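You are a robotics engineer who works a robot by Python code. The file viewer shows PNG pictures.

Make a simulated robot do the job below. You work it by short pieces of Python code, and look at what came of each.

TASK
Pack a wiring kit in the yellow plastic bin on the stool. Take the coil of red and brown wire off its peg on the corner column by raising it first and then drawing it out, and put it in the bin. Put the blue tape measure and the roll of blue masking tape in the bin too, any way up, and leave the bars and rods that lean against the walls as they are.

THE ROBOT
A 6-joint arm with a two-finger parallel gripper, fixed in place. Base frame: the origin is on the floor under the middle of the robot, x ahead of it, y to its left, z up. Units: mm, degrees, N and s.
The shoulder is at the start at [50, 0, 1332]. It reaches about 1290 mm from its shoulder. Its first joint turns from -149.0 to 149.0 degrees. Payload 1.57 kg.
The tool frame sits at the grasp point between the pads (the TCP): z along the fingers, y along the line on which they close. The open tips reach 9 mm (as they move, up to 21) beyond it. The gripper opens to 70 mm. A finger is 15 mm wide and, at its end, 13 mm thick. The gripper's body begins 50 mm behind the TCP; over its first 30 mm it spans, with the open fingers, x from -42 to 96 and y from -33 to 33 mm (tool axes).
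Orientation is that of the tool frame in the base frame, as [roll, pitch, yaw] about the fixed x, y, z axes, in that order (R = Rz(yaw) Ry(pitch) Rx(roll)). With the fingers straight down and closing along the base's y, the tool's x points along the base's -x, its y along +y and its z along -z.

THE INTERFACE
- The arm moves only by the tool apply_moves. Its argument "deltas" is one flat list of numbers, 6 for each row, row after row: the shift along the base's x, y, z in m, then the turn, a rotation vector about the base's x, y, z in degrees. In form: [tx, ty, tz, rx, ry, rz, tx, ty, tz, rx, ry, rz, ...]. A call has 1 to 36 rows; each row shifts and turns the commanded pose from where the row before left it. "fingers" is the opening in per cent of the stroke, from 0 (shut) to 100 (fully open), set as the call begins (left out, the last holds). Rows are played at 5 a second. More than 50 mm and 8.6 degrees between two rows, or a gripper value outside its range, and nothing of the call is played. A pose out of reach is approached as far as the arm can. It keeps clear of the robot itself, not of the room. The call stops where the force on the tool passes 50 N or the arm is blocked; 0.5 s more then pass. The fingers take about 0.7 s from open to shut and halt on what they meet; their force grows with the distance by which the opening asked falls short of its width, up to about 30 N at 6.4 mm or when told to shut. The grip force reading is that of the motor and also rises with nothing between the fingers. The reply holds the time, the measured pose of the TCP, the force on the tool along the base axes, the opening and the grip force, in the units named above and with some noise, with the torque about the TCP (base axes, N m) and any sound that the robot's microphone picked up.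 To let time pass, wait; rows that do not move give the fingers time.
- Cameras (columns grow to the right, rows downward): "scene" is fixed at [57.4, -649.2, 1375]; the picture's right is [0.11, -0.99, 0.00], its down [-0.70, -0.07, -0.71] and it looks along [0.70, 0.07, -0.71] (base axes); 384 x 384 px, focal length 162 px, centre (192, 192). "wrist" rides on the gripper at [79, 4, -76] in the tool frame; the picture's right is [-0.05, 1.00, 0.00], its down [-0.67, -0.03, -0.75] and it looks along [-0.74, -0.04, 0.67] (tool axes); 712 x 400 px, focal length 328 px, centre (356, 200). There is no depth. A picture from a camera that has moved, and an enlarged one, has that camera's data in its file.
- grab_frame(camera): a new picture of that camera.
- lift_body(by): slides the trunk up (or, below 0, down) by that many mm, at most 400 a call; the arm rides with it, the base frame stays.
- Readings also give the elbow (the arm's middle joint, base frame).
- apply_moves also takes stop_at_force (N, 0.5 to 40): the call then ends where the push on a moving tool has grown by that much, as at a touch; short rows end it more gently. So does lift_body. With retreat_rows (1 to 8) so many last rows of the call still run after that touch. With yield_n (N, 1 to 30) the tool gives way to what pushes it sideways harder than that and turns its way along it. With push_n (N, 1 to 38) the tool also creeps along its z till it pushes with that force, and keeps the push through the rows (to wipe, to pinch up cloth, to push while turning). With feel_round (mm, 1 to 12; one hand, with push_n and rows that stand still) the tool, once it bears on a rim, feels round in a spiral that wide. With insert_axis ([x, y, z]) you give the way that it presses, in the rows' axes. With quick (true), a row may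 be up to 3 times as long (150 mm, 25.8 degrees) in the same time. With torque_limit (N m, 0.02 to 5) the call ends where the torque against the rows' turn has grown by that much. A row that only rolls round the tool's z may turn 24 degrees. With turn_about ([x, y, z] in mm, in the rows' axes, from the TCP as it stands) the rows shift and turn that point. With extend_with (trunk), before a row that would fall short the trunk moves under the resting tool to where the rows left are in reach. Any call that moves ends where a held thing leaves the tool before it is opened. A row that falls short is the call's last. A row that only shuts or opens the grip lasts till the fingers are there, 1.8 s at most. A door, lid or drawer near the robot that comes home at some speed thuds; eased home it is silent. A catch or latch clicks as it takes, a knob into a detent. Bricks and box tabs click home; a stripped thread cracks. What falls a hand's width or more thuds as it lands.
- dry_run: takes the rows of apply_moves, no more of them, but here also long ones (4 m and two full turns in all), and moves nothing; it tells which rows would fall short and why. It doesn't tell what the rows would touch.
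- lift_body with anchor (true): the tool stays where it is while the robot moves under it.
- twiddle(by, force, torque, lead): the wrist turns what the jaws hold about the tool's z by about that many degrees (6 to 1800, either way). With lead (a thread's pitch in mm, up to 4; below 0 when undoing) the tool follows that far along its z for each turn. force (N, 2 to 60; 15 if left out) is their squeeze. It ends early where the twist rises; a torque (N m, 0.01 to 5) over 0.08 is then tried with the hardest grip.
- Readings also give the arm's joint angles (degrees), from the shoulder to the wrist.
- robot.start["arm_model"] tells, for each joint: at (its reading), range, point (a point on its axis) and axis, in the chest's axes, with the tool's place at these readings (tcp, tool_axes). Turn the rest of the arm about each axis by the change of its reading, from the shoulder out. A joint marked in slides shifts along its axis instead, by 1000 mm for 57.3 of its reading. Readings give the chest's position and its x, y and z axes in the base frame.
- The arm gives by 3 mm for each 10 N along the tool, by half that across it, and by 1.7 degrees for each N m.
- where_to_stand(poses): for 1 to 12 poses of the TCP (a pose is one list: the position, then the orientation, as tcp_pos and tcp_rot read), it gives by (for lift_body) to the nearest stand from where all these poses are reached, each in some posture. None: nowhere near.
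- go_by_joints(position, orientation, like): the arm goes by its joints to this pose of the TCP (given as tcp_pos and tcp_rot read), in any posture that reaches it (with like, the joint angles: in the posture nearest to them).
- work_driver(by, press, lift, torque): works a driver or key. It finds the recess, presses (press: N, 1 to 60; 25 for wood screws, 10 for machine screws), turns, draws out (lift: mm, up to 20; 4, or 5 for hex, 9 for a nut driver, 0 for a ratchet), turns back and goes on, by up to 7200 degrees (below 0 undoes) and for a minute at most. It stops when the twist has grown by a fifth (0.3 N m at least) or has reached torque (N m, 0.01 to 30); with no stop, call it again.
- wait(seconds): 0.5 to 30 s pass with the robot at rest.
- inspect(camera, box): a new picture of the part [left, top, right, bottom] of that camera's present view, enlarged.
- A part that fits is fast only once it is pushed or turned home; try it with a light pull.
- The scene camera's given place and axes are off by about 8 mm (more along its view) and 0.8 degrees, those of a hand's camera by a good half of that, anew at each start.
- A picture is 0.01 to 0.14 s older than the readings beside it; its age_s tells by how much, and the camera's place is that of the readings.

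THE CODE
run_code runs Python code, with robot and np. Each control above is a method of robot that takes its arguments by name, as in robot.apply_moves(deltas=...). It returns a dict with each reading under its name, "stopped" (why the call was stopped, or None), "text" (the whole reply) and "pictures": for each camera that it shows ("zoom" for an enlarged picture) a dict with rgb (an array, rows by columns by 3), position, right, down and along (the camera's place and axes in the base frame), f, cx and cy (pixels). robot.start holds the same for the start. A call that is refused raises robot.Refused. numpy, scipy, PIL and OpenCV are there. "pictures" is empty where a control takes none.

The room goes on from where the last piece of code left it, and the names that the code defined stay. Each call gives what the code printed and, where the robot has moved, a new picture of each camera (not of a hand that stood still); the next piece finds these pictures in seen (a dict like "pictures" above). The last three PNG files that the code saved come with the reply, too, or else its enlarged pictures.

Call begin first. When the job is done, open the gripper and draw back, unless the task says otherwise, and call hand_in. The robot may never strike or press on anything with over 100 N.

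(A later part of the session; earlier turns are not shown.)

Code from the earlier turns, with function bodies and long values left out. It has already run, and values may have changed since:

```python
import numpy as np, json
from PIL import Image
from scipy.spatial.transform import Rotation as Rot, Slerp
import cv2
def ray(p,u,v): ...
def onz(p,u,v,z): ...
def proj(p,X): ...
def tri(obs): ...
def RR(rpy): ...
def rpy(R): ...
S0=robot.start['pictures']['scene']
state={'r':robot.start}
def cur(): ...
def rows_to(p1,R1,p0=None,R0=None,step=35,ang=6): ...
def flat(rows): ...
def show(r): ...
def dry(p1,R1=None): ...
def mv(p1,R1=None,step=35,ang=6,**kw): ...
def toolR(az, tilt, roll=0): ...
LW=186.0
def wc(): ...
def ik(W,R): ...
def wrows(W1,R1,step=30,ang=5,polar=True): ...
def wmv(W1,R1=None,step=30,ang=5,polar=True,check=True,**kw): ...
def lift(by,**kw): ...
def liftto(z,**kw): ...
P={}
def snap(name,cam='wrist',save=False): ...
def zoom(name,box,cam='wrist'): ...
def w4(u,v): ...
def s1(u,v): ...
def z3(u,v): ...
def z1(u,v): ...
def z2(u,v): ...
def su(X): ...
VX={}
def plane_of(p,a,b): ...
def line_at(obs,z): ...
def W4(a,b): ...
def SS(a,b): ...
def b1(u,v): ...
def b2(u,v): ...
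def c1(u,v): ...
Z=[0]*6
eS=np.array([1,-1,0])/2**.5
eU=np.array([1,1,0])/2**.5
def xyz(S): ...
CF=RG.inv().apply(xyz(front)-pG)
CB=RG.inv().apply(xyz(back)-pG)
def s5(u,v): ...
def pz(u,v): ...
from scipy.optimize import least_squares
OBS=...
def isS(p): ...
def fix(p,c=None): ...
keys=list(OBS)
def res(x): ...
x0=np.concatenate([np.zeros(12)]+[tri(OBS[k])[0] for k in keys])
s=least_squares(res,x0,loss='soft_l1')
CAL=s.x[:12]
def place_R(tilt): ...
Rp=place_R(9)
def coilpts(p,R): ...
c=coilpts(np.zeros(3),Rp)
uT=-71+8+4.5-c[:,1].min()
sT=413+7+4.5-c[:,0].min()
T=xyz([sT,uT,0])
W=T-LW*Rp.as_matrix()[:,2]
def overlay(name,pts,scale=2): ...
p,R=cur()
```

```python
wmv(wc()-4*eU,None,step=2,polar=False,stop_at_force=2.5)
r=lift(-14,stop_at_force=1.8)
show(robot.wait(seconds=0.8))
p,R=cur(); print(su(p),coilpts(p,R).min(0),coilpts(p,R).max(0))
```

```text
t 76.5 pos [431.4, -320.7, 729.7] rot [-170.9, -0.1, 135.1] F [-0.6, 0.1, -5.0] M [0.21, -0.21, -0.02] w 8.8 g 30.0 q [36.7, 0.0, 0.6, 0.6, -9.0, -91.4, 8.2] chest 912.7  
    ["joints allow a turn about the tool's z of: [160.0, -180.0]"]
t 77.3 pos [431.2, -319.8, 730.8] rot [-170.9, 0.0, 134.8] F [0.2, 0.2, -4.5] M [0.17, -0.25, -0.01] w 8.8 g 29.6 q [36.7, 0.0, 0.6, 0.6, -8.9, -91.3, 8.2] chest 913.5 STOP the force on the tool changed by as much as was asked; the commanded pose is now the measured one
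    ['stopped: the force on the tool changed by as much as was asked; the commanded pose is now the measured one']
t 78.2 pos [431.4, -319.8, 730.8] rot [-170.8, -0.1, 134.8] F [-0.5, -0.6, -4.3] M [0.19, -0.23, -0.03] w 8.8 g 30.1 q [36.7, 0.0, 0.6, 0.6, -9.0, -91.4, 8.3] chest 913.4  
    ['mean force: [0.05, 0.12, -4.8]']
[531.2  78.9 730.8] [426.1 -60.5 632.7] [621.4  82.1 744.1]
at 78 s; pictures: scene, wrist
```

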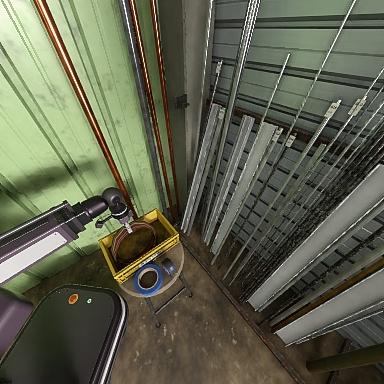

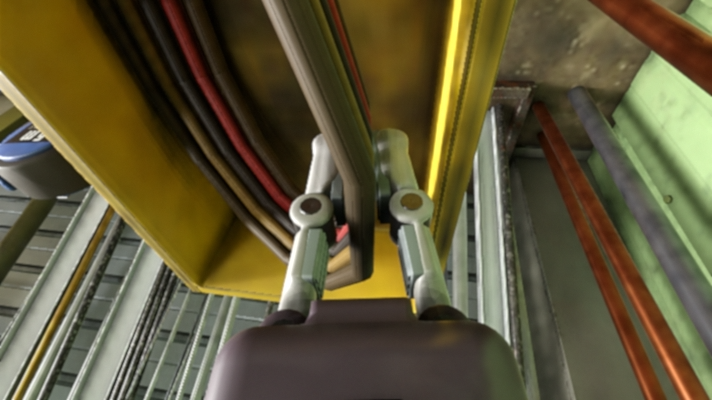

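```python
lift(-2.5)
show(robot.wait(seconds=0.6))
show(robot.apply_moves(deltas=Z*3,fingers=20))
show(robot.apply_moves(deltas=Z*3,fingers=27))
show(robot.wait(seconds=0.8))
zoom('s6',[90,195,190,295],'scene')
```

```text
t 78.7 pos [432.0, -318.9, 726.8] rot [-170.6, -0.2, 135.0] F [1.3, 1.3, -1.9] M [0.16, -0.03, -0.05] w 8.8 g 29.2 q [36.5, 0.0, 0.6, 0.6, -9.3, -91.6, 8.4] chest 911.4  
t 79.3 pos [431.9, -319.0, 726.9] rot [-170.6, -0.2, 135.0] F [2.5, 0.8, -1.5] M [0.09, -0.05, 0.01] w 8.8 g 30.1 q [36.6, 0.0, 0.6, 0.6, -9.2, -91.5, 8.4] chest 911.5  
    ['mean force: [1.62, 0.38, -1.44]']
t 80.3 pos [431.4, -319.6, 726.6] rot [-171.0, 0.0, 135.0] F [1.7, -0.1, 0.2] M [0.0, -0.03, 0.01] w 14.9 g 1.1 q [36.7, 0.0, 0.6, 0.6, -8.9, -91.3, 8.2] chest 910.3  
    ['mean force: [2.03, 1.3, -0.27]', "joints allow a turn about the tool's z of: [160.0, -180.0]"]
t 81.3 pos [429.5, -320.2, 726.0] rot [-170.9, 0.0, 135.0] F [1.2, 1.8, -1.2] M [-0.02, 0.04, 0.04] w 18.8 g 0.4 q [36.7, 0.0, 0.6, 0.6, -9.0, -91.3, 8.3] chest 911.0  
    ['mean force: [1.03, 1.03, -0.74]', "joints allow a turn about the tool's z of: [160.0, -180.0]"]
t 82.1 pos [429.5, -320.2, 726.0] rot [-170.9, 0.0, 135.0] F [0.7, 0.2, -0.7] M [-0.04, 0.01, -0.01] w 18.8 g 0.2 q [36.7, 0.0, 0.6, 0.6, -9.0, -91.3, 8.3] chest 911.0  
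    ['mean force: [0.65, 0.58, -0.71]']
at 82 s; pictures: scene, wrist, s6.png
```

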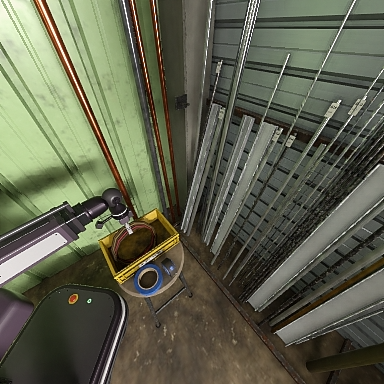

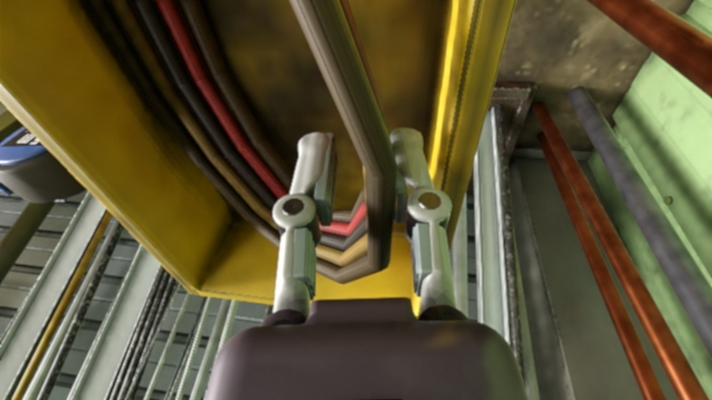

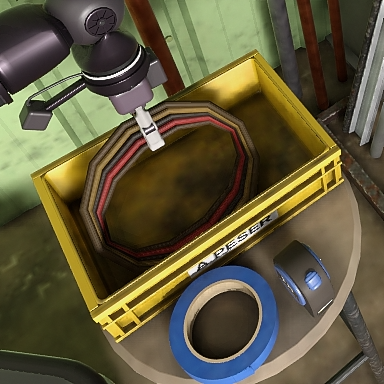

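```python
lift(8,stop_at_force=4)
wmv(wc()+7*eU,None,step=1.5,polar=False,stop_at_force=3)
show(robot.wait(seconds=0.6)); print(su(cur()[0]))
zoom('s6',[90,195,190,295],'scene')
```

```text
t 83.1 pos [431.1, -319.8, 735.6] rot [-170.9, 0.0, 135.0] F [0.4, 0.7, -0.5] M [0.01, 0.0, -0.01] w 18.8 g 0.6 q [36.7, 0.0, 0.6, 0.6, -9.0, -91.3, 8.2] chest 919.5  
t 84.5 pos [435.6, -315.1, 734.5] rot [-170.9, 0.0, 135.0] F [0.7, 0.0, -1.3] M [-0.03, 0.0, 0.02] w 18.8 g 0.3 q [35.9, 0.0, 0.6, 0.6, -9.0, -91.4, 9.0] chest 919.3  
    ["joints allow a turn about the tool's z of: [160.0, -180.0]"]
t 85.1 pos [435.6, -315.1, 734.5] rot [-171.0, 0.0, 135.0] F [2.5, 1.6, -0.2] M [-0.02, -0.02, -0.03] w 18.8 g 0.4 q [35.9, 0.0, 0.6, 0.6, -8.9, -91.4, 9.0] chest 919.3  
    ['mean force: [0.93, 0.38, -0.77]']
[530.8  85.2 734.5]
at 85 s; pictures: scene, wrist, s6.png
```

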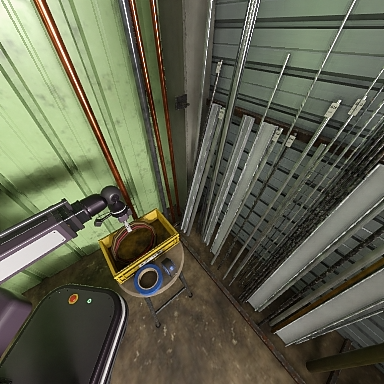

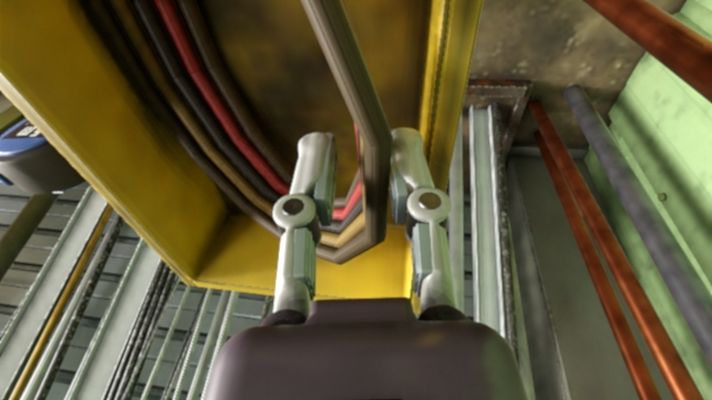

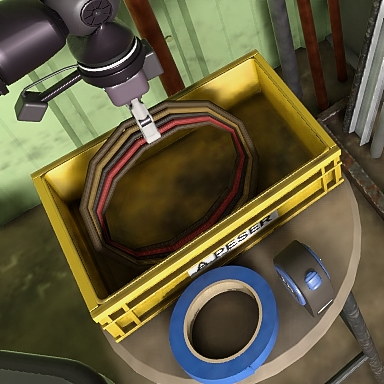

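```python
wmv(wc()+9*eU,None,step=1.2,polar=False,stop_at_force=3)
show(robot.wait(seconds=0.8)); print(su(cur()[0]))
zoom('s6',[90,195,190,295],'scene')
```

```text
t 86.9 pos [441.9, -309.6, 734.2] rot [-170.9, 0.0, 135.0] F [0.8, 0.5, -1.0] M [-0.01, -0.01, -0.01] w 18.8 g 0.6 q [34.9, 0.0, 0.7, 0.7, -8.9, -91.6, 10.0] chest 919.3  
    ["joints allow a turn about the tool's z of: [160.0, -180.0]"]
t 87.7 pos [442.0, -309.6, 734.2] rot [-171.0, 0.0, 135.0] F [0.3, 1.0, -0.9] M [0.02, -0.01, -0.01] w 18.8 g 1.0 q [34.9, 0.0, 0.7, 0.7, -8.9, -91.6, 10.0] chest 919.3  
    ['mean force: [0.56, 0.62, -0.8]']
[531.5  93.6 734.2]
at 88 s; pictures: scene, wrist, s6.png
```

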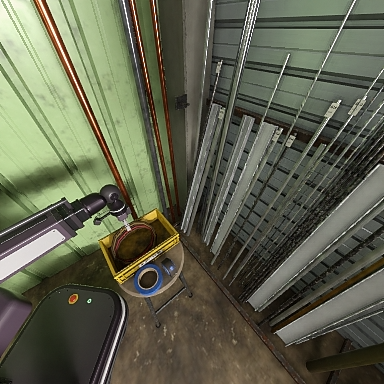

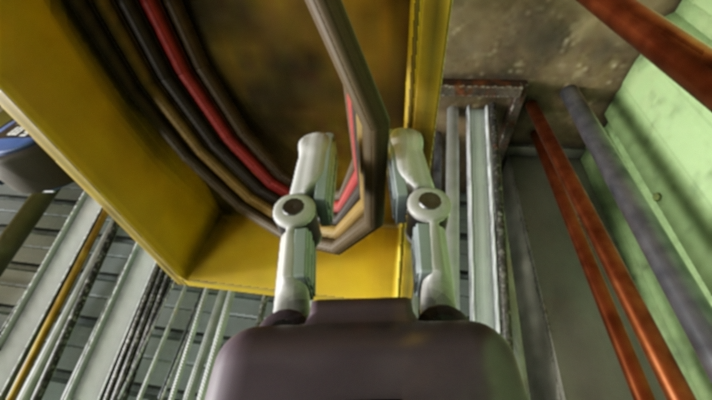

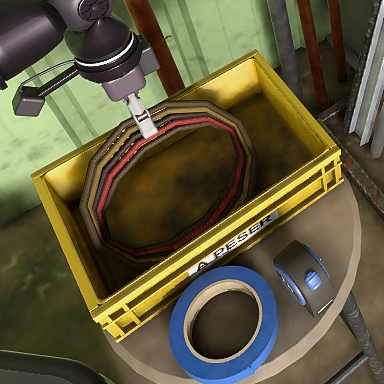

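```python
wmv(wc()+8*eU,None,step=1.0,polar=False,stop_at_force=3)
show(robot.wait(seconds=1.0)); print(su(cur()[0]))
zoom('s6',[90,195,190,295],'scene')
```

```text
t 89.6 pos [446.9, -303.7, 734.3] rot [-171.0, 0.0, 135.0] F [1.6, 1.1, -1.8] M [0.0, -0.01, -0.02] w 18.8 g 0.2 q [34.0, 0.0, 0.7, 0.7, -8.9, -91.7, 10.9] chest 919.3  
    ["joints allow a turn about the tool's z of: [160.0, -180.0]"]
t 90.6 pos [446.9, -303.7, 734.3] rot [-171.0, 0.0, 135.0] F [1.1, 1.5, -1.4] M [0.03, -0.01, -0.05] w 18.8 g 0.5 q [34.0, 0.0, 0.7, 0.7, -8.8, -91.7, 10.9] chest 919.3  
    ['mean force: [0.53, 0.97, -1.2]']
[530.8 101.3 734.3]
at 91 s; pictures: scene, wrist, s6.png
```

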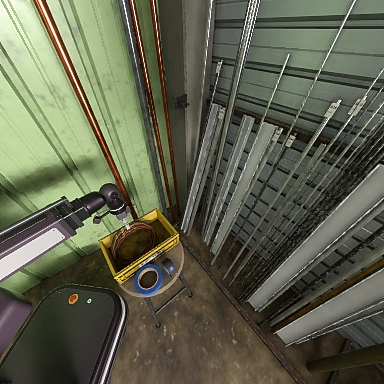

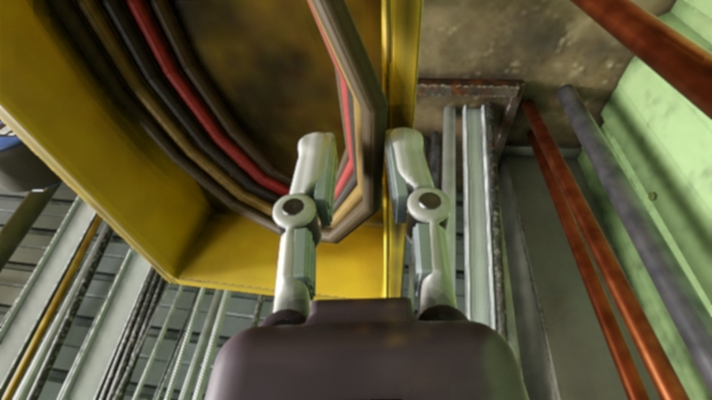

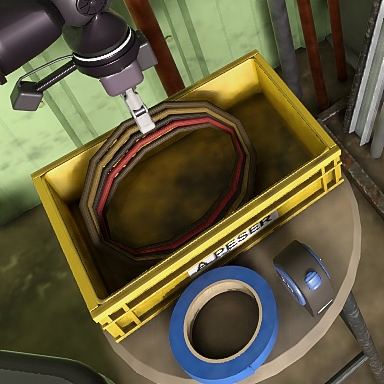

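```python
lift(14,stop_at_force=4)
show(robot.wait(seconds=1.0))
lift(60)
zoom('s6',[90,195,190,295],'scene')
```

```text
t 92.0 pos [449.0, -302.4, 748.6] rot [-171.0, 0.0, 135.0] F [0.3, 0.7, -0.3] M [0.0, -0.02, 0.02] w 18.8 g 0.1 q [34.0, 0.0, 0.7, 0.7, -8.9, -91.7, 10.9] chest 931.0  
t 93.0 pos [449.0, -302.4, 748.5] rot [-171.0, 0.0, 135.0] F [0.7, -0.1, -0.5] M [-0.02, -0.01, 0.02] w 18.8 g 0.0 q [34.0, 0.0, 0.7, 0.7, -8.9, -91.7, 10.9] chest 931.0  
    ['mean force: [-0.02, -0.01, 0.09]']
t 94.2 pos [447.7, -302.3, 809.4] rot [-171.0, 0.0, 135.0] F [-0.7, -0.1, -0.4] M [0.01, -0.01, -0.01] w 18.8 g 0.2 q [34.0, 0.0, 0.7, 0.7, -8.9, -91.7, 10.8] chest 993.4
at 94 s; pictures: scene, wrist, s6.png
```

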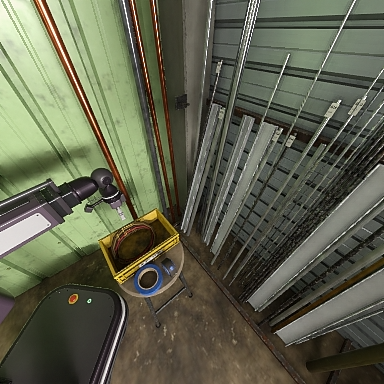

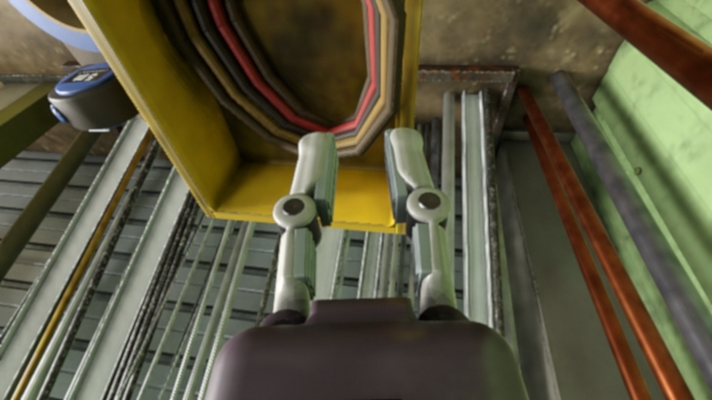

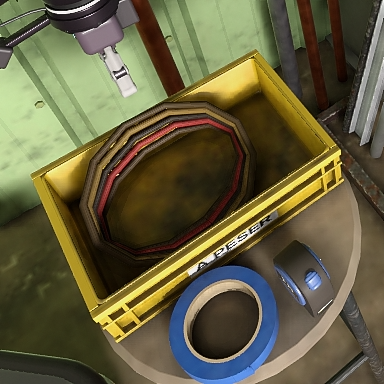

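```python
lift(30)
Rv=toolR(-135,44,180)
wmv([478,-290],Rv,fingers=100)
snap('t1'); print(su(P['t1']['position']),P['t1']['along'])
Image.fromarray(P['t1']['rgb']).crop((176,0,536,300)).resize((1440,1200),Image.BICUBIC).save('a.png')
```

```text
t 95.2 pos [448.7, -303.0, 838.2] rot [-170.9, 0.0, 135.0] F [0.2, -0.6, 0.2] M [0.0, -0.03, 0.0] w 18.8 g 0.1 q [34.0, 0.0, 0.7, 0.7, -8.9, -91.7, 10.9] chest 1021.4  
t 99.5 pos [385.0, -381.4, 888.3] rot [180.0, -44.3, -134.9] F [0.4, -1.0, 0.0] M [0.01, 0.03, 0.0] w 69.5 g 0.0 q [34.1, 0.0, 1.0, 1.0, -43.7, -97.5, -82.3] chest 1021.1  
    ["joints allow a turn about the tool's z of: [250.0, -90.0]"]
[538.5  -1.3 997.7] [ 0.1  0.  -1. ]
at 100 s; pictures: scene, wrist, a.png
```

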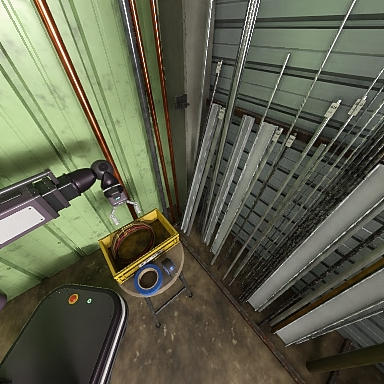

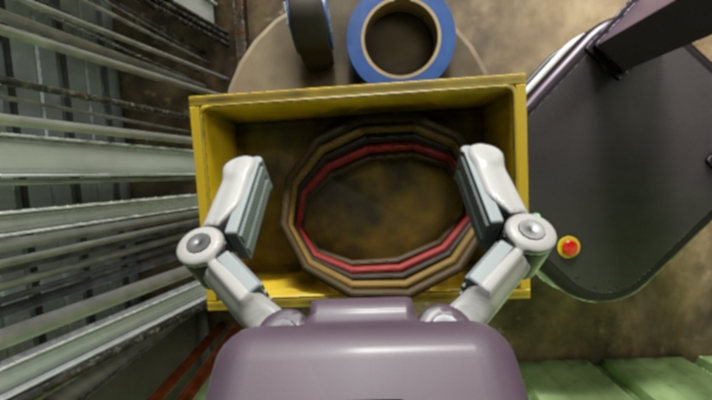

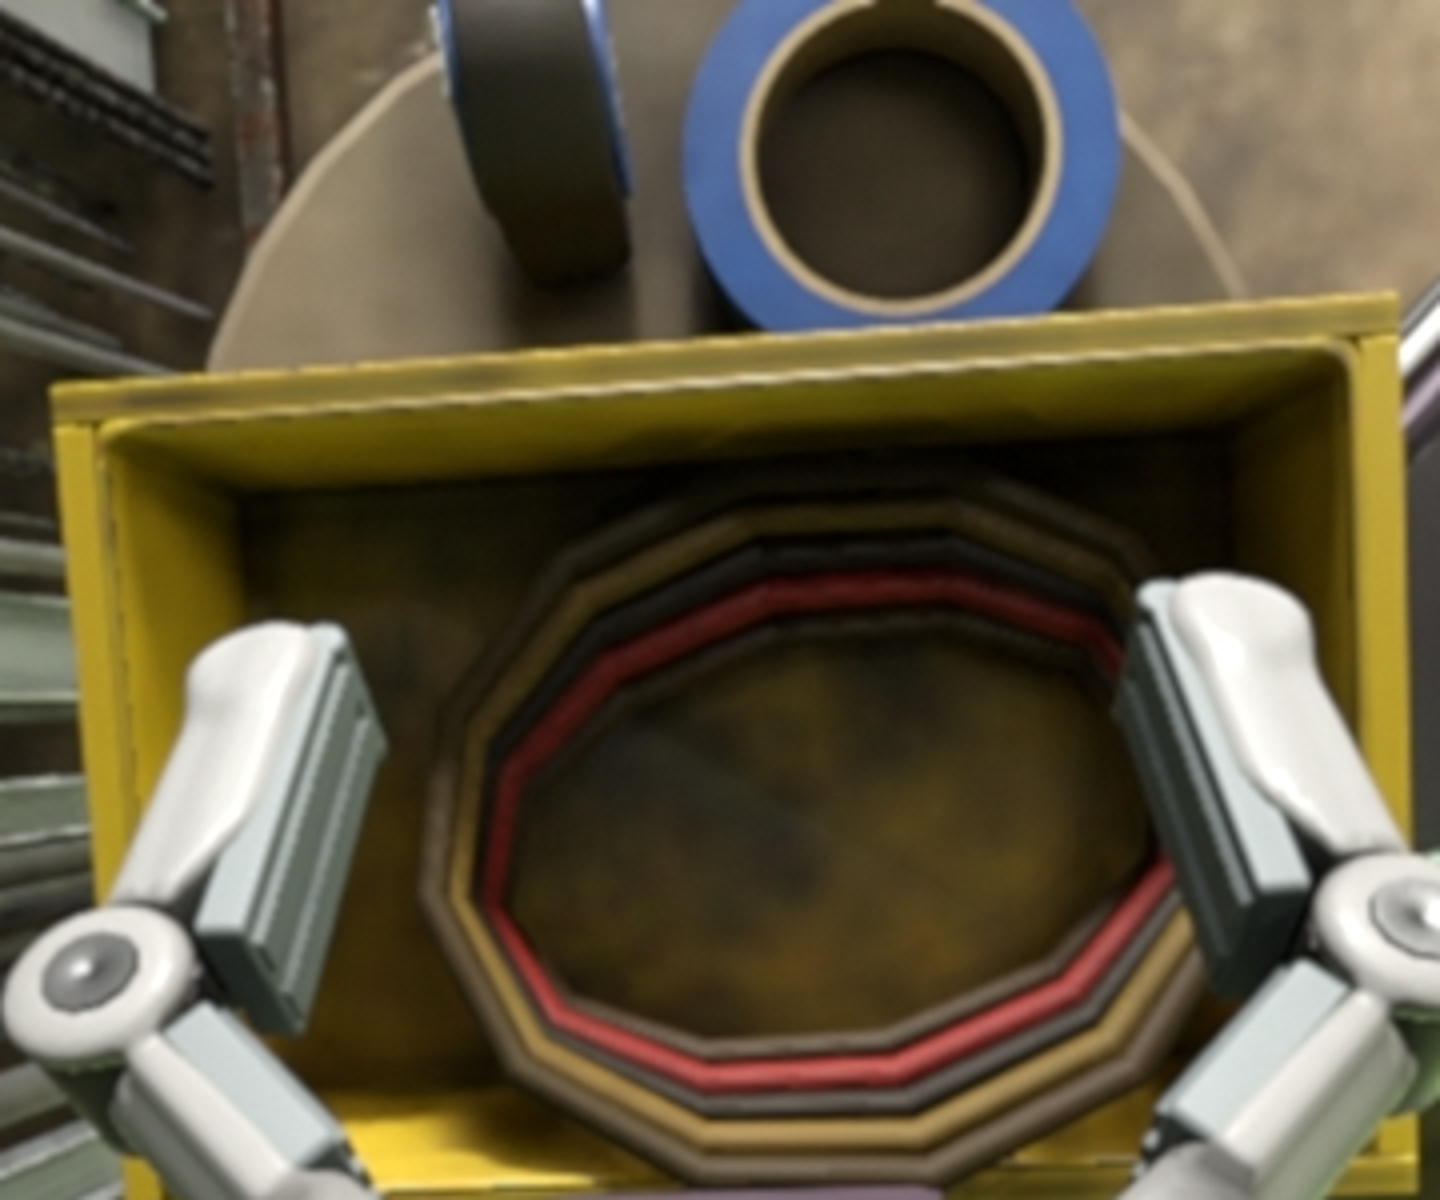

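```python
T1=fix(P['t1'])
def t1(u,v): return (T1,176+u/4,v/4)
def F_(o): return (fix(o[0]),o[1],o[2])
for k,o in dict(o1=[t1(50,384),F_(b2(120,560)),F_(b1(80,349))],o2=[t1(1397,292),F_(b1(1022,288)),F_(s5(277,893))],f1=[t1(243,492),F_(b1(178,430))],roll=[t1(901,152),F_(b2(689,354)),F_(s5(670,905))]).items():
    X,e=tri(o);print(k,su(X),e)
for z in (705,711):
    print(z,'rim',[su(onz(*t1(u,v),z)) for u,v in [(50,384),(1397,292),(108,432),(1345,350),(1050,1162),(1418,1195)]])
print('floor',[su(onz(*t1(u,v),626)) for u,v in [(243,492),(1232,430),(400,1092)]])
print('far front',[su(onz(*t1(u,v),645)) for u,v in [(740,485),(960,480)]])
print('far back',[su(onz(*t1(u,v),631)) for u,v in [(780,630),(950,622)]])
print('near front',[su(onz(*t1(u,v),712)) for u,v in [(690,1172),(925,1170)]])
print('end',[su(onz(*t1(u,v),z)) for u,v,z in [(448,725,668),(432,900,686)]])
g=(np.clip(P['t1']['rgb']/255.,0,1)**0.5*255).astype(np.uint8)
Image.fromarray(g).crop((290,70,470,190)).resize((1260,840),Image.BICUBIC).save('a.png')
```

```text
o1 [699.3 -80.4 710.6] [0.1, 0.1, 0.1]
o2 [405.1 -82.6 715. ] [2.2, 0.8, 2.0]
f1 [683.6 -65.5 644.3] [0.7, 0.7]
roll [ 501.8 -141.4  655.4] [1.4, 0.4, 1.0]
705 rim [array([702.4, -81.9, 705. ]), array([402.2, -86.7, 705. ]), array([689.7, -70.6, 705. ]), array([413.4, -74.9, 705. ]), array([480.8, 105.1, 705. ]), array([397.6, 115. , 705. ])]
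711 rim [array([699.1, -80.3, 711. ]), array([405. , -85.1, 711. ]), array([686.8, -69.2, 711. ]), array([415.9, -73.5, 711. ]), array([482. , 102.9, 711. ]), array([400.5, 112.6, 711. ])]
floor [array([691. , -69.3, 626. ]), array([410.5, -73.4, 626. ]), array([655.7, 108. , 626. ])]
far front [array([547.6, -61.7, 645. ]), array([488.8, -60.3, 645. ])]
far back [array([538.1, -23.2, 631. ]), array([490.5, -23.4, 631. ])]
near front [array([563.7, 102.9, 712. ]), array([510.3, 103.7, 712. ])]
end [array([624.7,  -0.6, 668. ]), array([626.6,  42.1, 686. ])]
at 100 s; pictures: a.png
```

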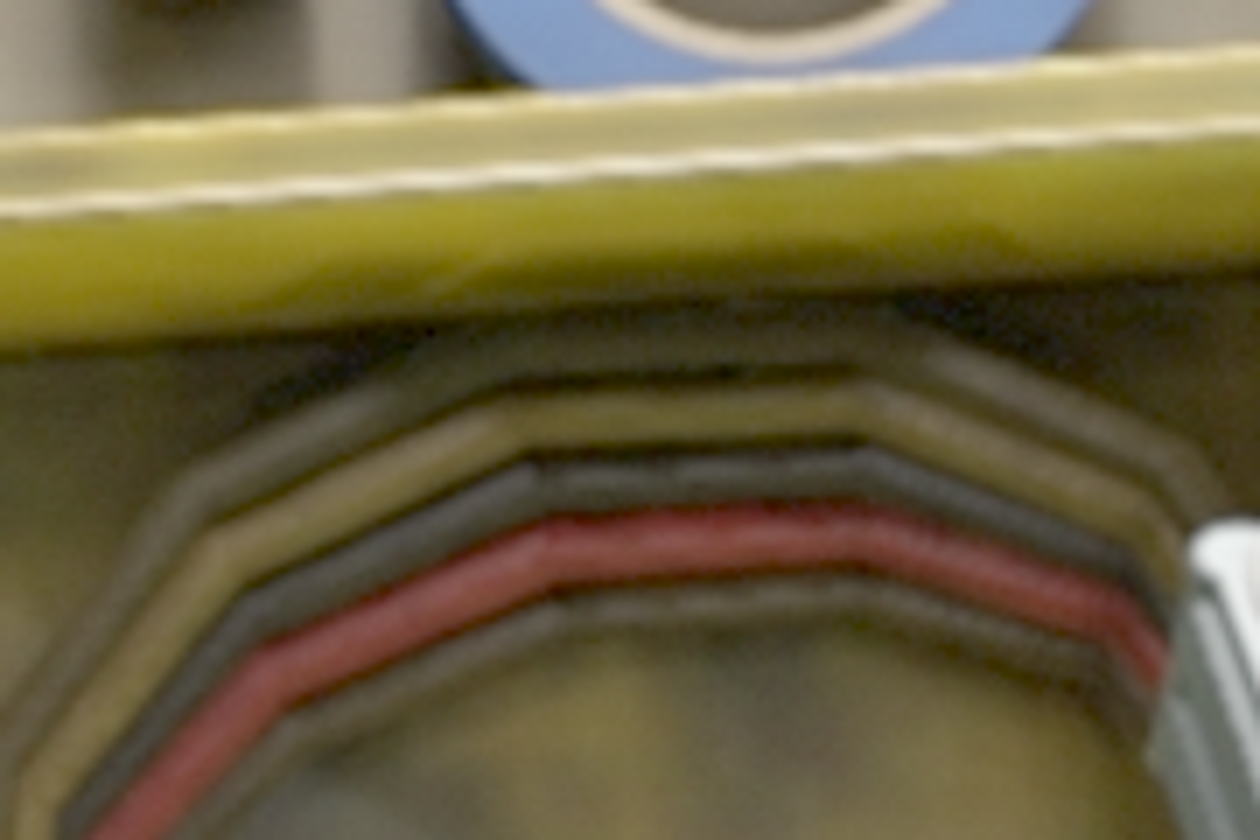

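```python
def onplane(o,z0,u0,deg):
    O,d=ray(*o); n=np.array([0,0,1.])-np.tan(np.radians(deg))*eU; c=z0-np.tan(np.radians(deg))*u0
    return O+d*(c-n@O)/(n@d)
for uv in [(780,630),(950,622),(1085,672),(1145,860),(1050,965),(890,1040),(705,1045),(570,995),(530,790),(620,690)]:
    print(uv,su(onplane(t1(*uv),631,-23,22)))
Rn=toolR(-45,-17,0); zt_=Rn.as_matrix()[:,2]
tip=xyz([484,14,632]); Tn=tip-20*zt_; Wn=Tn-LW*zt_; print(Tn,ik(Wn,Rn)); print(ik(Wn+xyz([-32,-20,0]),Rn))
```

```text
(780, 630) [538.1 -23.2 630.9]
(950, 622) [490.5 -23.4 630.8]
(1085, 672) [454.8  -7.9 637.1]
(1145, 860) [444.9  42.  657.3]
(1050, 965) [472.2  67.  667.4]
(890, 1040) [514.3  83.7 674.1]
(705, 1045) [561.4  83.6 674.1]
(570, 995) [596.4  70.7 668.9]
(530, 790) [608.1  18.3 647.7]
(620, 690) [583.4  -8.1 637. ]
[ 356.3 -336.5  651.1] [ 509.3   47.4   -0.7 -107.    -2.5]
[ 478.7   50.    -1.5 -106.9   -5.2]
at 100 s; pictures: none, as the robot has not moved
```

```python
Rn=toolR(-45,-20,0); zt_=Rn.as_matrix()[:,2]
tip=xyz([486,14,632]); Tn=tip-20*zt_; Wn=Tn-LW*zt_; print(ik(Wn,Rn))
wmv(Wn,Rn,fingers=0)
liftto(Tn[2]+75)
r=liftto(Tn[2]-10,stop_at_force=2.5)
show(robot.wait(seconds=0.6)); p,R=cur(); print(su(p+20*R.as_matrix()[:,2]))
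zoom('s6',[90,195,190,295],'scene')
```

```text
[ 521.5   47.3   -0.9 -110.    -2.5]
t 103.9 pos [359.3, -339.1, 847.5] rot [-179.8, -20.0, 136.3] F [1.0, 0.4, -0.3] M [-0.01, -0.03, -0.02] w 0.0 g 23.3 q [47.1, 0.0, 1.2, 1.2, -1.4, -109.9, -3.7] chest 1022.3  
    ["joints allow a turn about the tool's z of: [170.0, -160.0]"]
t 105.6 pos [360.2, -338.4, 725.4] rot [-179.8, -20.0, 136.5] F [0.0, -0.1, 0.3] M [-0.01, 0.02, 0.0] w 0.0 g 22.8 q [47.1, 0.0, 1.2, 1.2, -1.5, -109.9, -3.7] chest 900.1  
t 110.5 pos [359.1, -338.4, 654.5] rot [-179.9, -19.9, 136.4] F [-0.5, 0.2, 8.1] M [0.01, -0.01, 0.01] w 0.0 g 23.9 q [47.1, 0.0, 1.2, 1.2, -1.4, -109.9, -3.7] chest 830.0 STOP the force on the tool changed by as much as was asked; the commanded pose is now the measured one
    ['stopped: the force on the tool changed by as much as was asked; the commanded pose is now the measured one']
t 111.1 pos [359.1, -338.4, 654.5] rot [-179.9, -19.9, 136.4] F [0.4, 0.3, 5.8] M [-0.01, 0.01, -0.01] w 0.0 g 24.7 q [47.1, 0.0, 1.2, 1.2, -1.4, -109.9, -3.7] chest 830.1  
    ['mean force: [0.34, -0.06, 6.93]']
[486.4  14.4 635.7]
at 111 s; pictures: scene, wrist, s6.png
```

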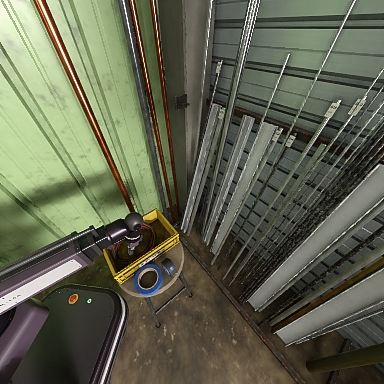

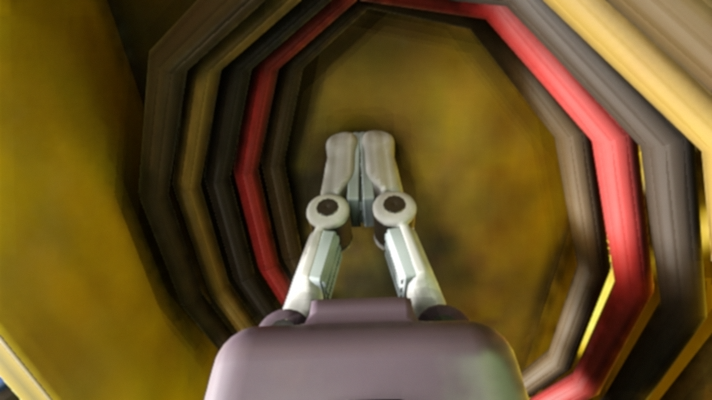

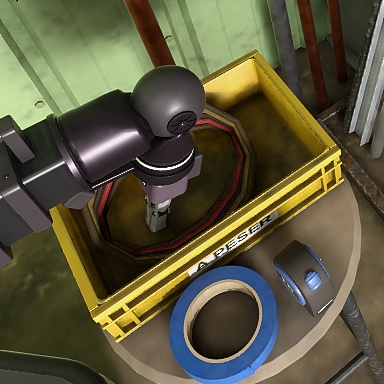

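```python
lift(4)
show(robot.wait(seconds=0.5))
d=xyz([-0.85,-0.53,0]); p00=cur()[0]
for i in range(4):
    r=wmv(wc()+8*d,None,step=2,polar=False,stop_at_force=6)
    r2=robot.wait(seconds=0.5); state['r']=r2; print(su(cur()[0]-p00),[l for l in r2['text'].split('\n') if 'mean' in l])
    if r is None or r['stopped']: break
    if np.linalg.norm(r2['ft_force'])>7: break
zoom('s6',[90,195,190,295],'scene')
```

```text
t 111.7 pos [359.1, -339.2, 658.9] rot [-179.8, -19.9, 136.4] F [-0.2, 0.0, -0.1] M [0.01, -0.02, -0.02] w 0.0 g 22.6 q [47.1, 0.0, 1.2, 1.2, -1.5, -109.9, -3.7] chest 832.2  
t 112.2 pos [359.2, -339.3, 658.7] rot [-179.8, -19.9, 136.4] F [0.2, -0.4, -0.5] M [0.04, -0.02, -0.01] w 0.0 g 22.8 q [47.1, 0.0, 1.2, 1.2, -1.5, -109.9, -3.7] chest 832.0  
    ['mean force: [0.09, -0.18, 0.14]']
t 113.5 pos [351.2, -337.3, 657.7] rot [-179.8, -19.9, 136.4] F [0.2, 1.0, 0.4] M [0.02, -0.02, -0.04] w 0.0 g 22.9 q [47.6, 0.0, 1.0, 1.0, -1.6, -109.8, -4.3] chest 832.0  
    ["joints allow a turn about the tool's z of: [170.0, -160.0]"]
[-6.9 -4.2 -1. ] ['mean force: [-0.16, -0.16, 0.26]']
t 115.5 pos [342.1, -335.1, 658.5] rot [-179.8, -19.9, 136.4] F [0.2, 1.4, -0.6] M [0.01, -0.02, 0.0] w 0.0 g 23.0 q [48.1, 0.0, 0.8, 0.8, -1.8, -109.8, -4.8] chest 832.0  
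    ["joints allow a turn about the tool's z of: [170.0, -160.0]"]
[-15.   -9.1  -0.2] ['mean force: [-0.12, 0.03, -0.05]']
t 117.7 pos [338.4, -334.9, 658.8] rot [-179.8, -19.9, 136.4] F [-0.4, -0.2, 0.5] M [0.0, -0.02, 0.03] w 0.0 g 22.4 q [48.5, 0.0, 0.7, 0.7, -2.0, -109.8, -5.2] chest 832.0 STOP stopped in row 5: the force on the tool changed by as much as was asked; the commanded pose now lies on the row's line, as far along as the tool got
    ["joints allow a turn about the tool's z of: [170.0, -160.0]", "stopped in row 5: the force on the tool changed by as much as was asked; the commanded pose now lies on the row's line, as far along as the tool got"]
[-17.7 -11.6   0.1] ['mean force: [0.09, 0.05, -0.32]']
at 118 s; pictures: scene, wrist, s6.png
```

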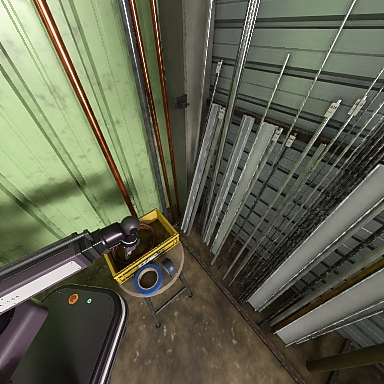

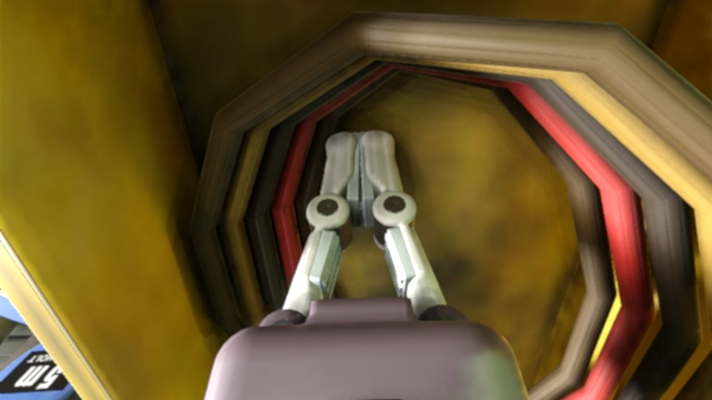

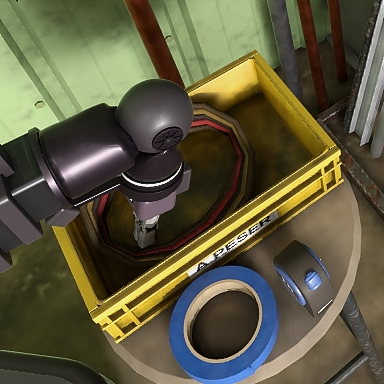

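```python
p00=cur()[0]
wmv(wc()+2*eU,None,step=2,polar=False)
for i in range(2):
    r=wmv(wc()-6*eS,None,step=1.5,polar=False,stop_at_force=7)
    r2=robot.wait(seconds=0.5); state['r']=r2; print(su(cur()[0]-p00),[l for l in r2['text'].split('\n') if 'mean' in l])
    if r is None or r['stopped']: break
zoom('s6',[90,195,190,295],'scene')
```

```text
t 118.7 pos [339.7, -331.8, 658.3] rot [-179.8, -19.9, 136.4] F [-0.2, -0.4, -0.3] M [-0.03, 0.0, 0.01] w 0.0 g 22.6 q [48.2, 0.0, 0.7, 0.7, -1.9, -109.8, -5.0] chest 832.0  
    ["joints allow a turn about the tool's z of: [170.0, -160.0]"]
t 119.9 pos [334.6, -327.9, 657.8] rot [-179.8, -19.9, 136.4] F [0.1, 0.1, -0.5] M [0.01, -0.01, 0.0] w 0.0 g 23.0 q [48.2, 0.0, 0.5, 0.5, -1.9, -109.8, -4.9] chest 832.0  
    ["joints allow a turn about the tool's z of: [170.0, -160.0]"]
[-7.6  2.2 -1. ] ['mean force: [-0.46, -0.12, -0.16]']
t 121.7 pos [331.6, -323.8, 657.8] rot [-179.8, -19.8, 136.4] F [3.7, -1.9, 1.1] M [-0.03, -0.02, 0.05] w 0.0 g 23.0 q [48.2, 0.0, 0.3, 0.3, -1.9, -109.7, -5.0] chest 832.0  
    ["joints allow a turn about the tool's z of: [170.0, -160.0]"]
[-12.9   3.   -1. ] ['mean force: [3.03, -2.07, 1.69]']
at 122 s; pictures: scene, wrist, s6.png
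```

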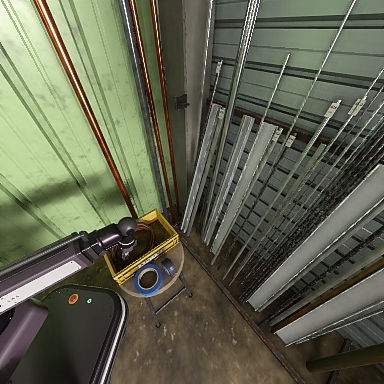

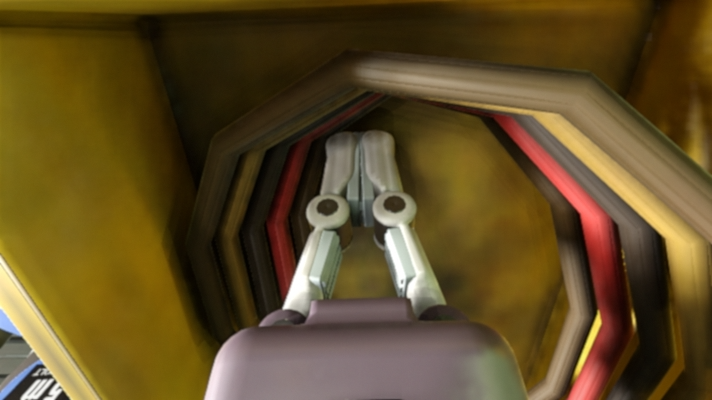

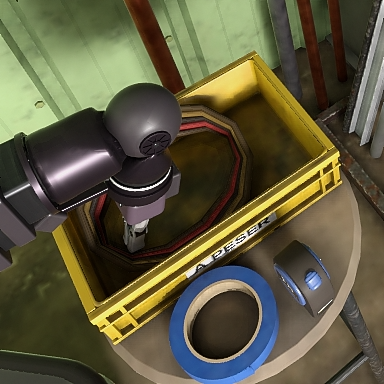

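```python
wmv(wc()+xyz([22,10,0]),None,step=6,polar=False)
lift(190)
wmv(xyz([575,60,0]),Rv,fingers=100)
snap('t2'); print(su(P['t2']['position']),P['t2']['along'])
Image.fromarray(P['t2']['rgb']).crop((176,0,536,300)).resize((1440,1200),Image.BICUBIC).save('a.png')
zoom('s6',[90,195,190,295],'scene')
```

```text
t 123.5 pos [352.8, -330.8, 658.6] rot [-179.8, -19.9, 136.4] F [-0.2, 0.8, -0.2] M [-0.03, -0.01, 0.0] w 0.0 g 22.6 q [47.0, 0.0, 0.9, 0.9, -1.4, -109.9, -3.6] chest 832.0  
    ["joints allow a turn about the tool's z of: [170.0, -160.0]"]
t 126.1 pos [352.5, -331.8, 849.4] rot [-179.8, -19.9, 136.4] F [-0.1, 0.0, 0.3] M [0.01, -0.01, 0.0] w 0.0 g 22.8 q [47.0, 0.0, 0.9, 0.9, -1.4, -109.9, -3.6] chest 1022.5  
t 130.4 pos [357.9, -454.6, 889.7] rot [-179.9, -44.2, -135.2] F [0.6, 0.3, 0.0] M [0.02, -0.03, 0.0] w 69.8 g 0.1 q [42.2, 0.0, 1.7, 1.7, -44.2, -92.0, -88.0] chest 1022.1  
    ["joints allow a turn about the tool's z of: [260.0, -80.0]"]
[570.5 -72.3 999.3] [ 0.1  0.  -1. ]
at 130 s; pictures: scene, wrist, a.png, s6.png
```

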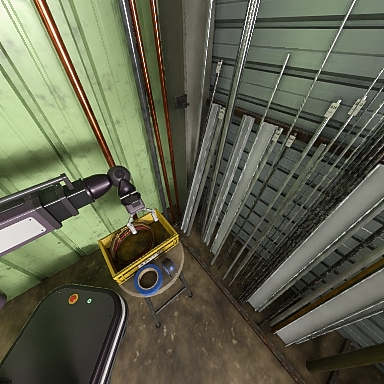

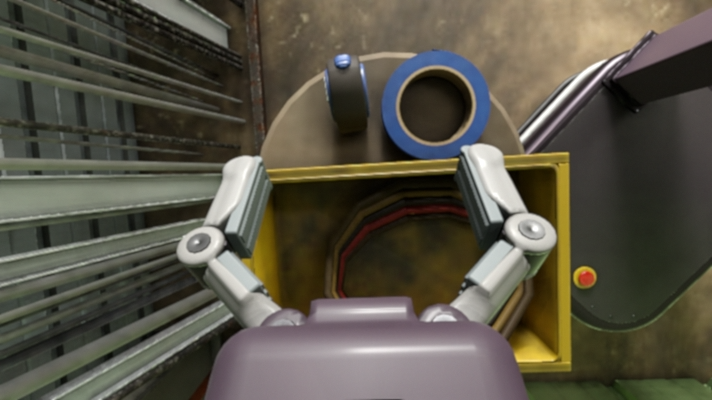

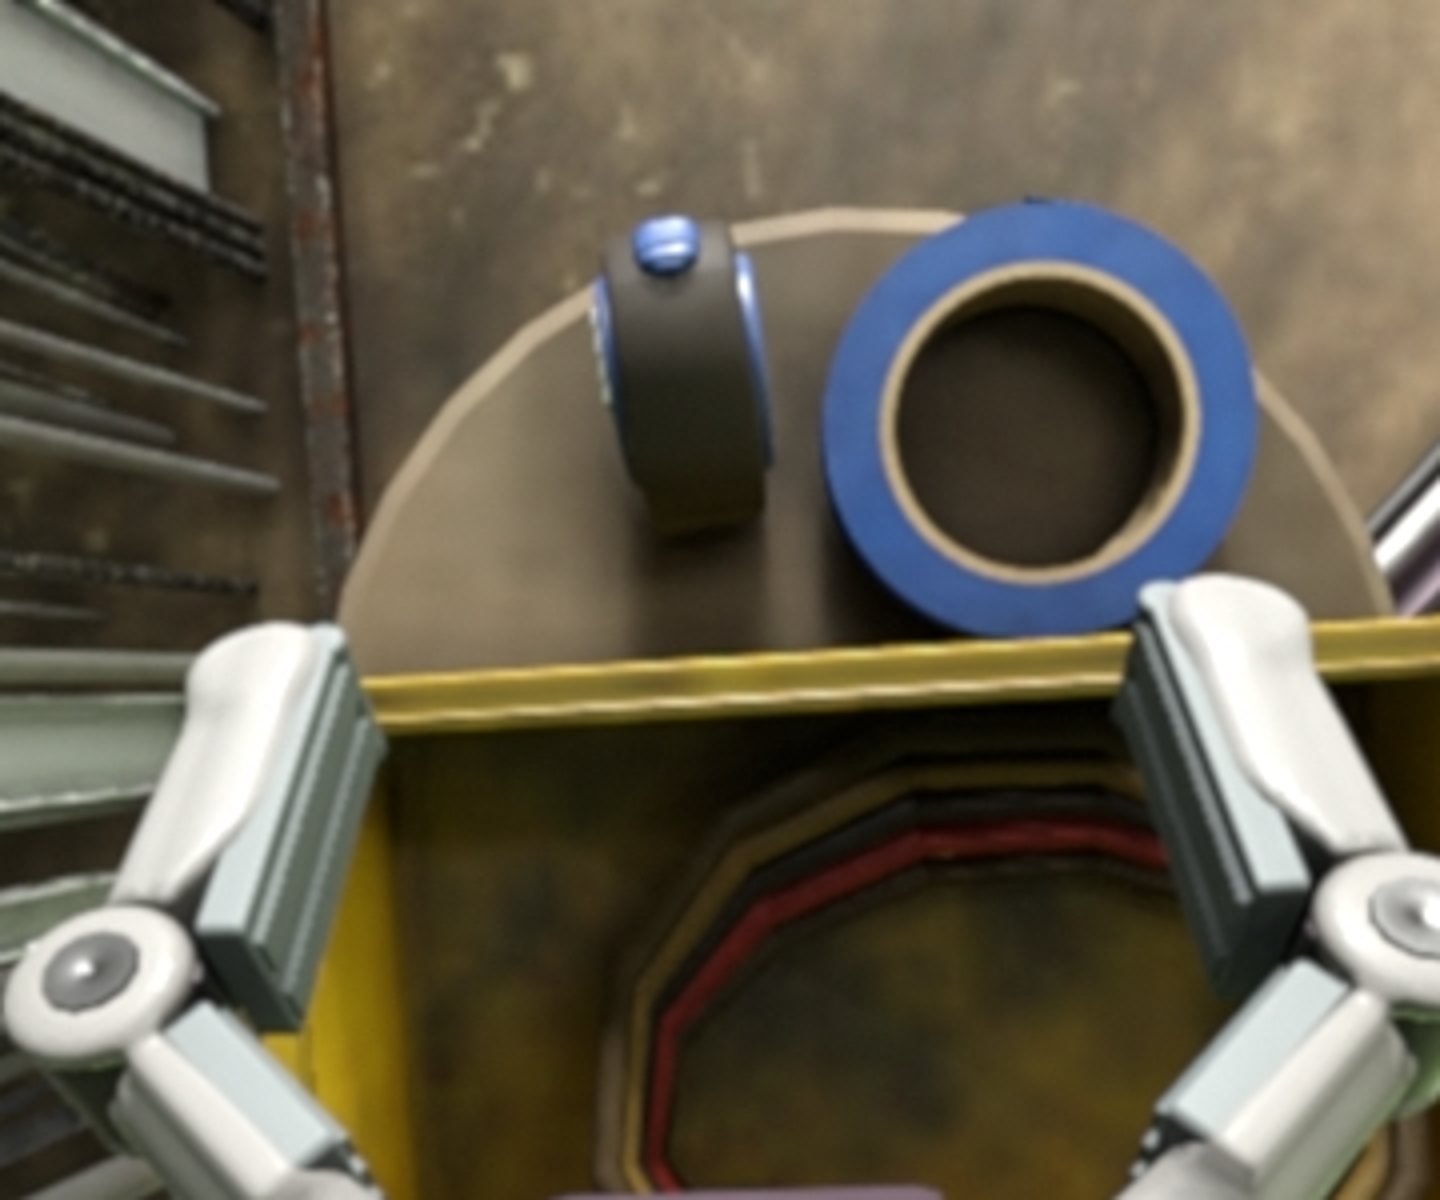

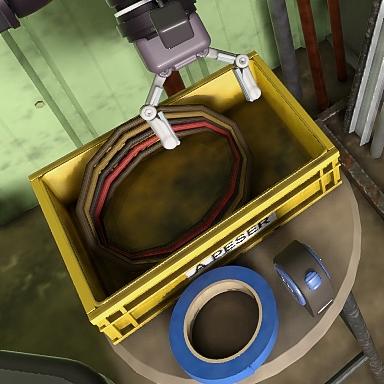

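```python
wmv(xyz([592,-25,0]),Rv)
lift(-80)
snap('t3'); print(su(fix(P['t3'])['position']))
Image.fromarray(P['t3']['rgb']).crop((250,60,550,310)).resize((1200,1000),Image.BICUBIC).save('a.png')
zoom('s7',[145,245,195,295],'scene')
```

```text
t 131.5 pos [308.7, -529.1, 889.3] rot [179.9, -43.8, -135.1] F [-0.8, -0.5, 0.6] M [0.0, -0.01, 0.0] w 69.8 g 0.0 q [51.3, 0.0, 2.3, 2.3, -43.7, -85.7, -94.5] chest 1022.1  
    ["joints allow a turn about the tool's z of: [260.0, -70.0]"]
t 132.9 pos [309.8, -528.9, 809.9] rot [179.8, -43.7, -135.1] F [-0.7, 0.4, 0.7] M [0.03, 0.0, -0.01] w 69.8 g 0.1 q [51.3, 0.0, 2.3, 2.3, -43.6, -85.8, -94.5] chest 943.9  
[ 591.3 -161.8  924.9]
at 133 s; pictures: scene, wrist, a.png, s7.png
```

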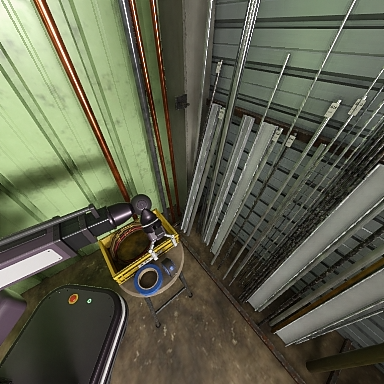

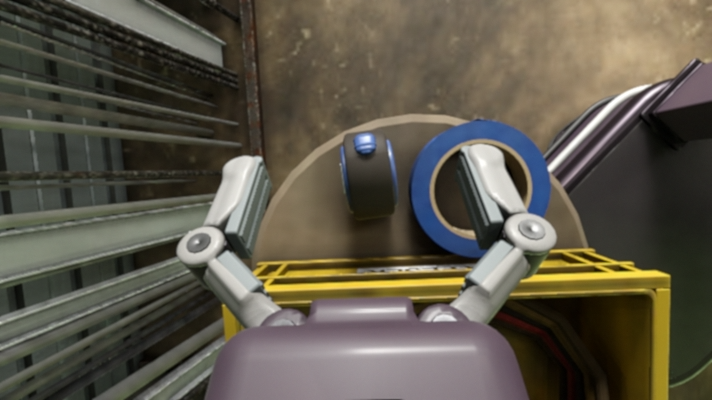

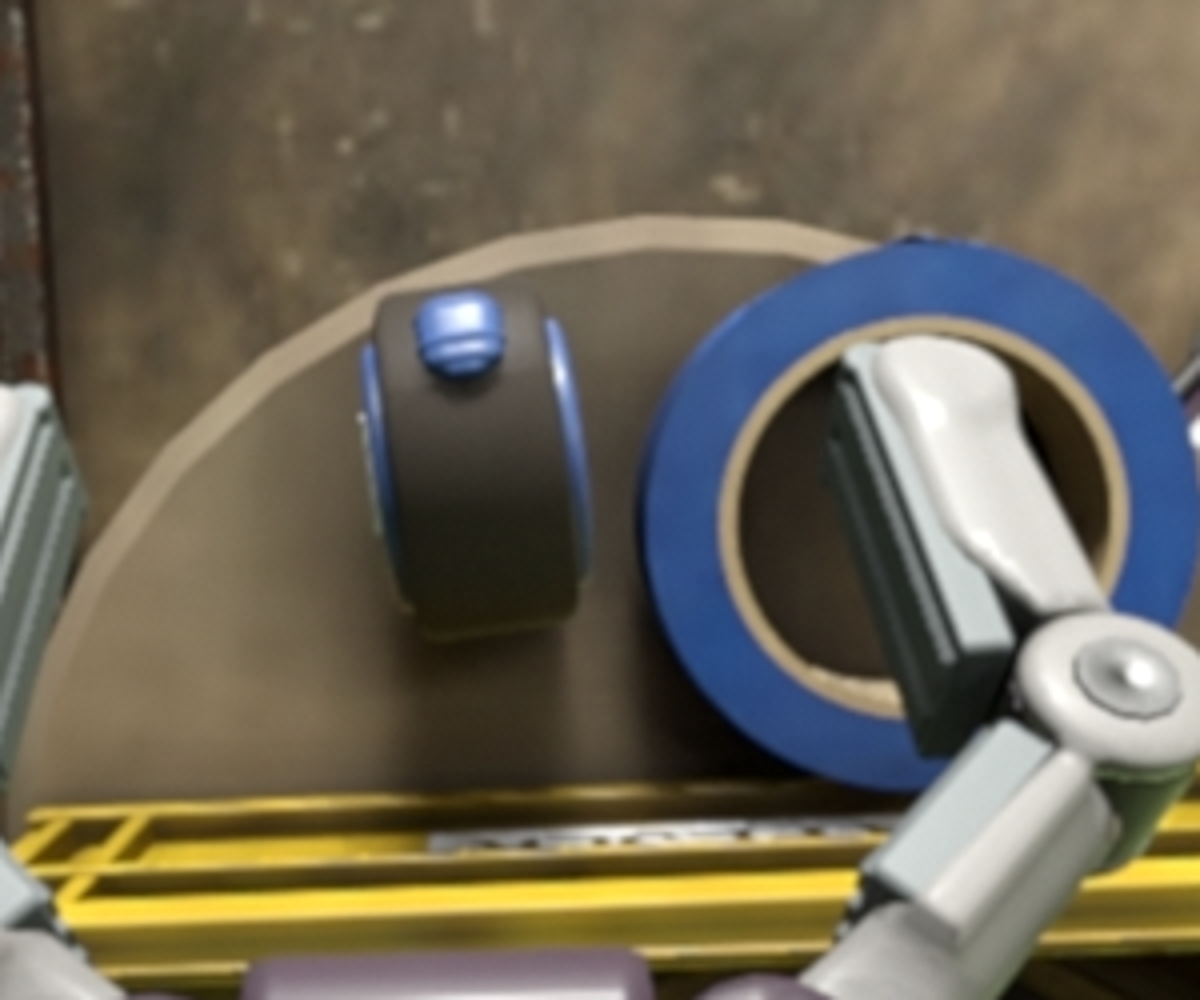

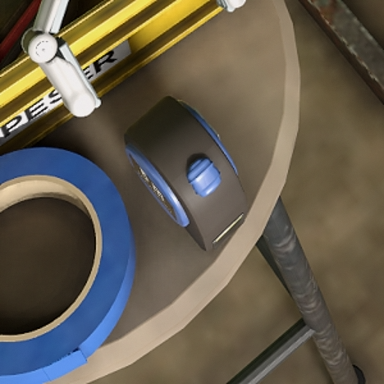

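```python
T2=fix(P['t2']);T3=fix(P['t3'])
def t2(u,v): return (T2,176+u/4,v/4)
def t3(u,v): return (T3,250+u/4,60+v/4)
X,e=tri([t3(460,332),t2(667,245),F_(b2(425,247)),F_((P['s7'],204,176))]);print('button',su(X),e)
X,e=tri([t3(925,515),t2(1040,422),t1(901,152)]);print('roll',su(X),e)
for z in (660,):
    print([su(onz(*t3(u,v),z)) for u,v in [(378,295),(535,287),(410,612),(578,605),(362,350),(552,320),(378,520),(592,520)]])
print('roll',[su(onz(*t3(u,v),657)) for u,v in [(645,520),(740,520),(1110,515),(925,240),(925,335)]])
print('bin',[su(onz(*t2(u,v),711)) for u,v in [(385,735),(1118,693)]],su(onz(T2,569,152,711)),su(onz(T2,571,371,711)),su(onz(T3,222,306,711)),su(onz(T3,670,273,711)))
print('coil',[su(onz(*t2(u,v),z)) for u,v,z in [(905,752,650),(735,825,657),(622,985,670),(608,1160,683)]])
print('floor corner',su(onz(*t2(392,765),632)))
```

```text
button [ 593.7 -180.   693.6] [1.2, 0.4, 0.9, 0.7]
roll [ 501.9 -142.8  654.4] [1.0, 0.3, 1.2]
[array([ 610., -192.,  660.]), array([ 578.7, -192.1,  660. ]), array([ 606.4, -128. ,  660. ]), array([ 572.3, -128.2,  660. ]), array([ 613.7, -181.3,  660. ]), array([ 575.5, -185.5,  660. ]), array([ 612.1, -147.1,  660. ]), array([ 568.9, -145.3,  660. ])]
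roll [array([ 557.9, -144.7,  657. ]), array([ 538.8, -143.9,  657. ]), array([ 465.3, -141.8,  657. ]), array([ 501.2, -197.9,  657. ]), array([ 501.4, -179.3,  657. ])]
bin [array([661.8, -70. , 711. ]), array([497.6, -72.5, 711. ])] [400.2 -86.7 711. ] [396.9 111.8 711. ] [696.2 -73.7 711. ] [400.8 -87.8 711. ]
coil [array([538.9, -58.5, 650. ]), array([585.2, -41.2, 657. ]), array([615.9,  -1.8, 670. ]), array([619.9,  40.1, 683. ])]
floor corner [684.2 -59.9 632. ]
at 133 s; pictures: none, as the robot has not moved
```

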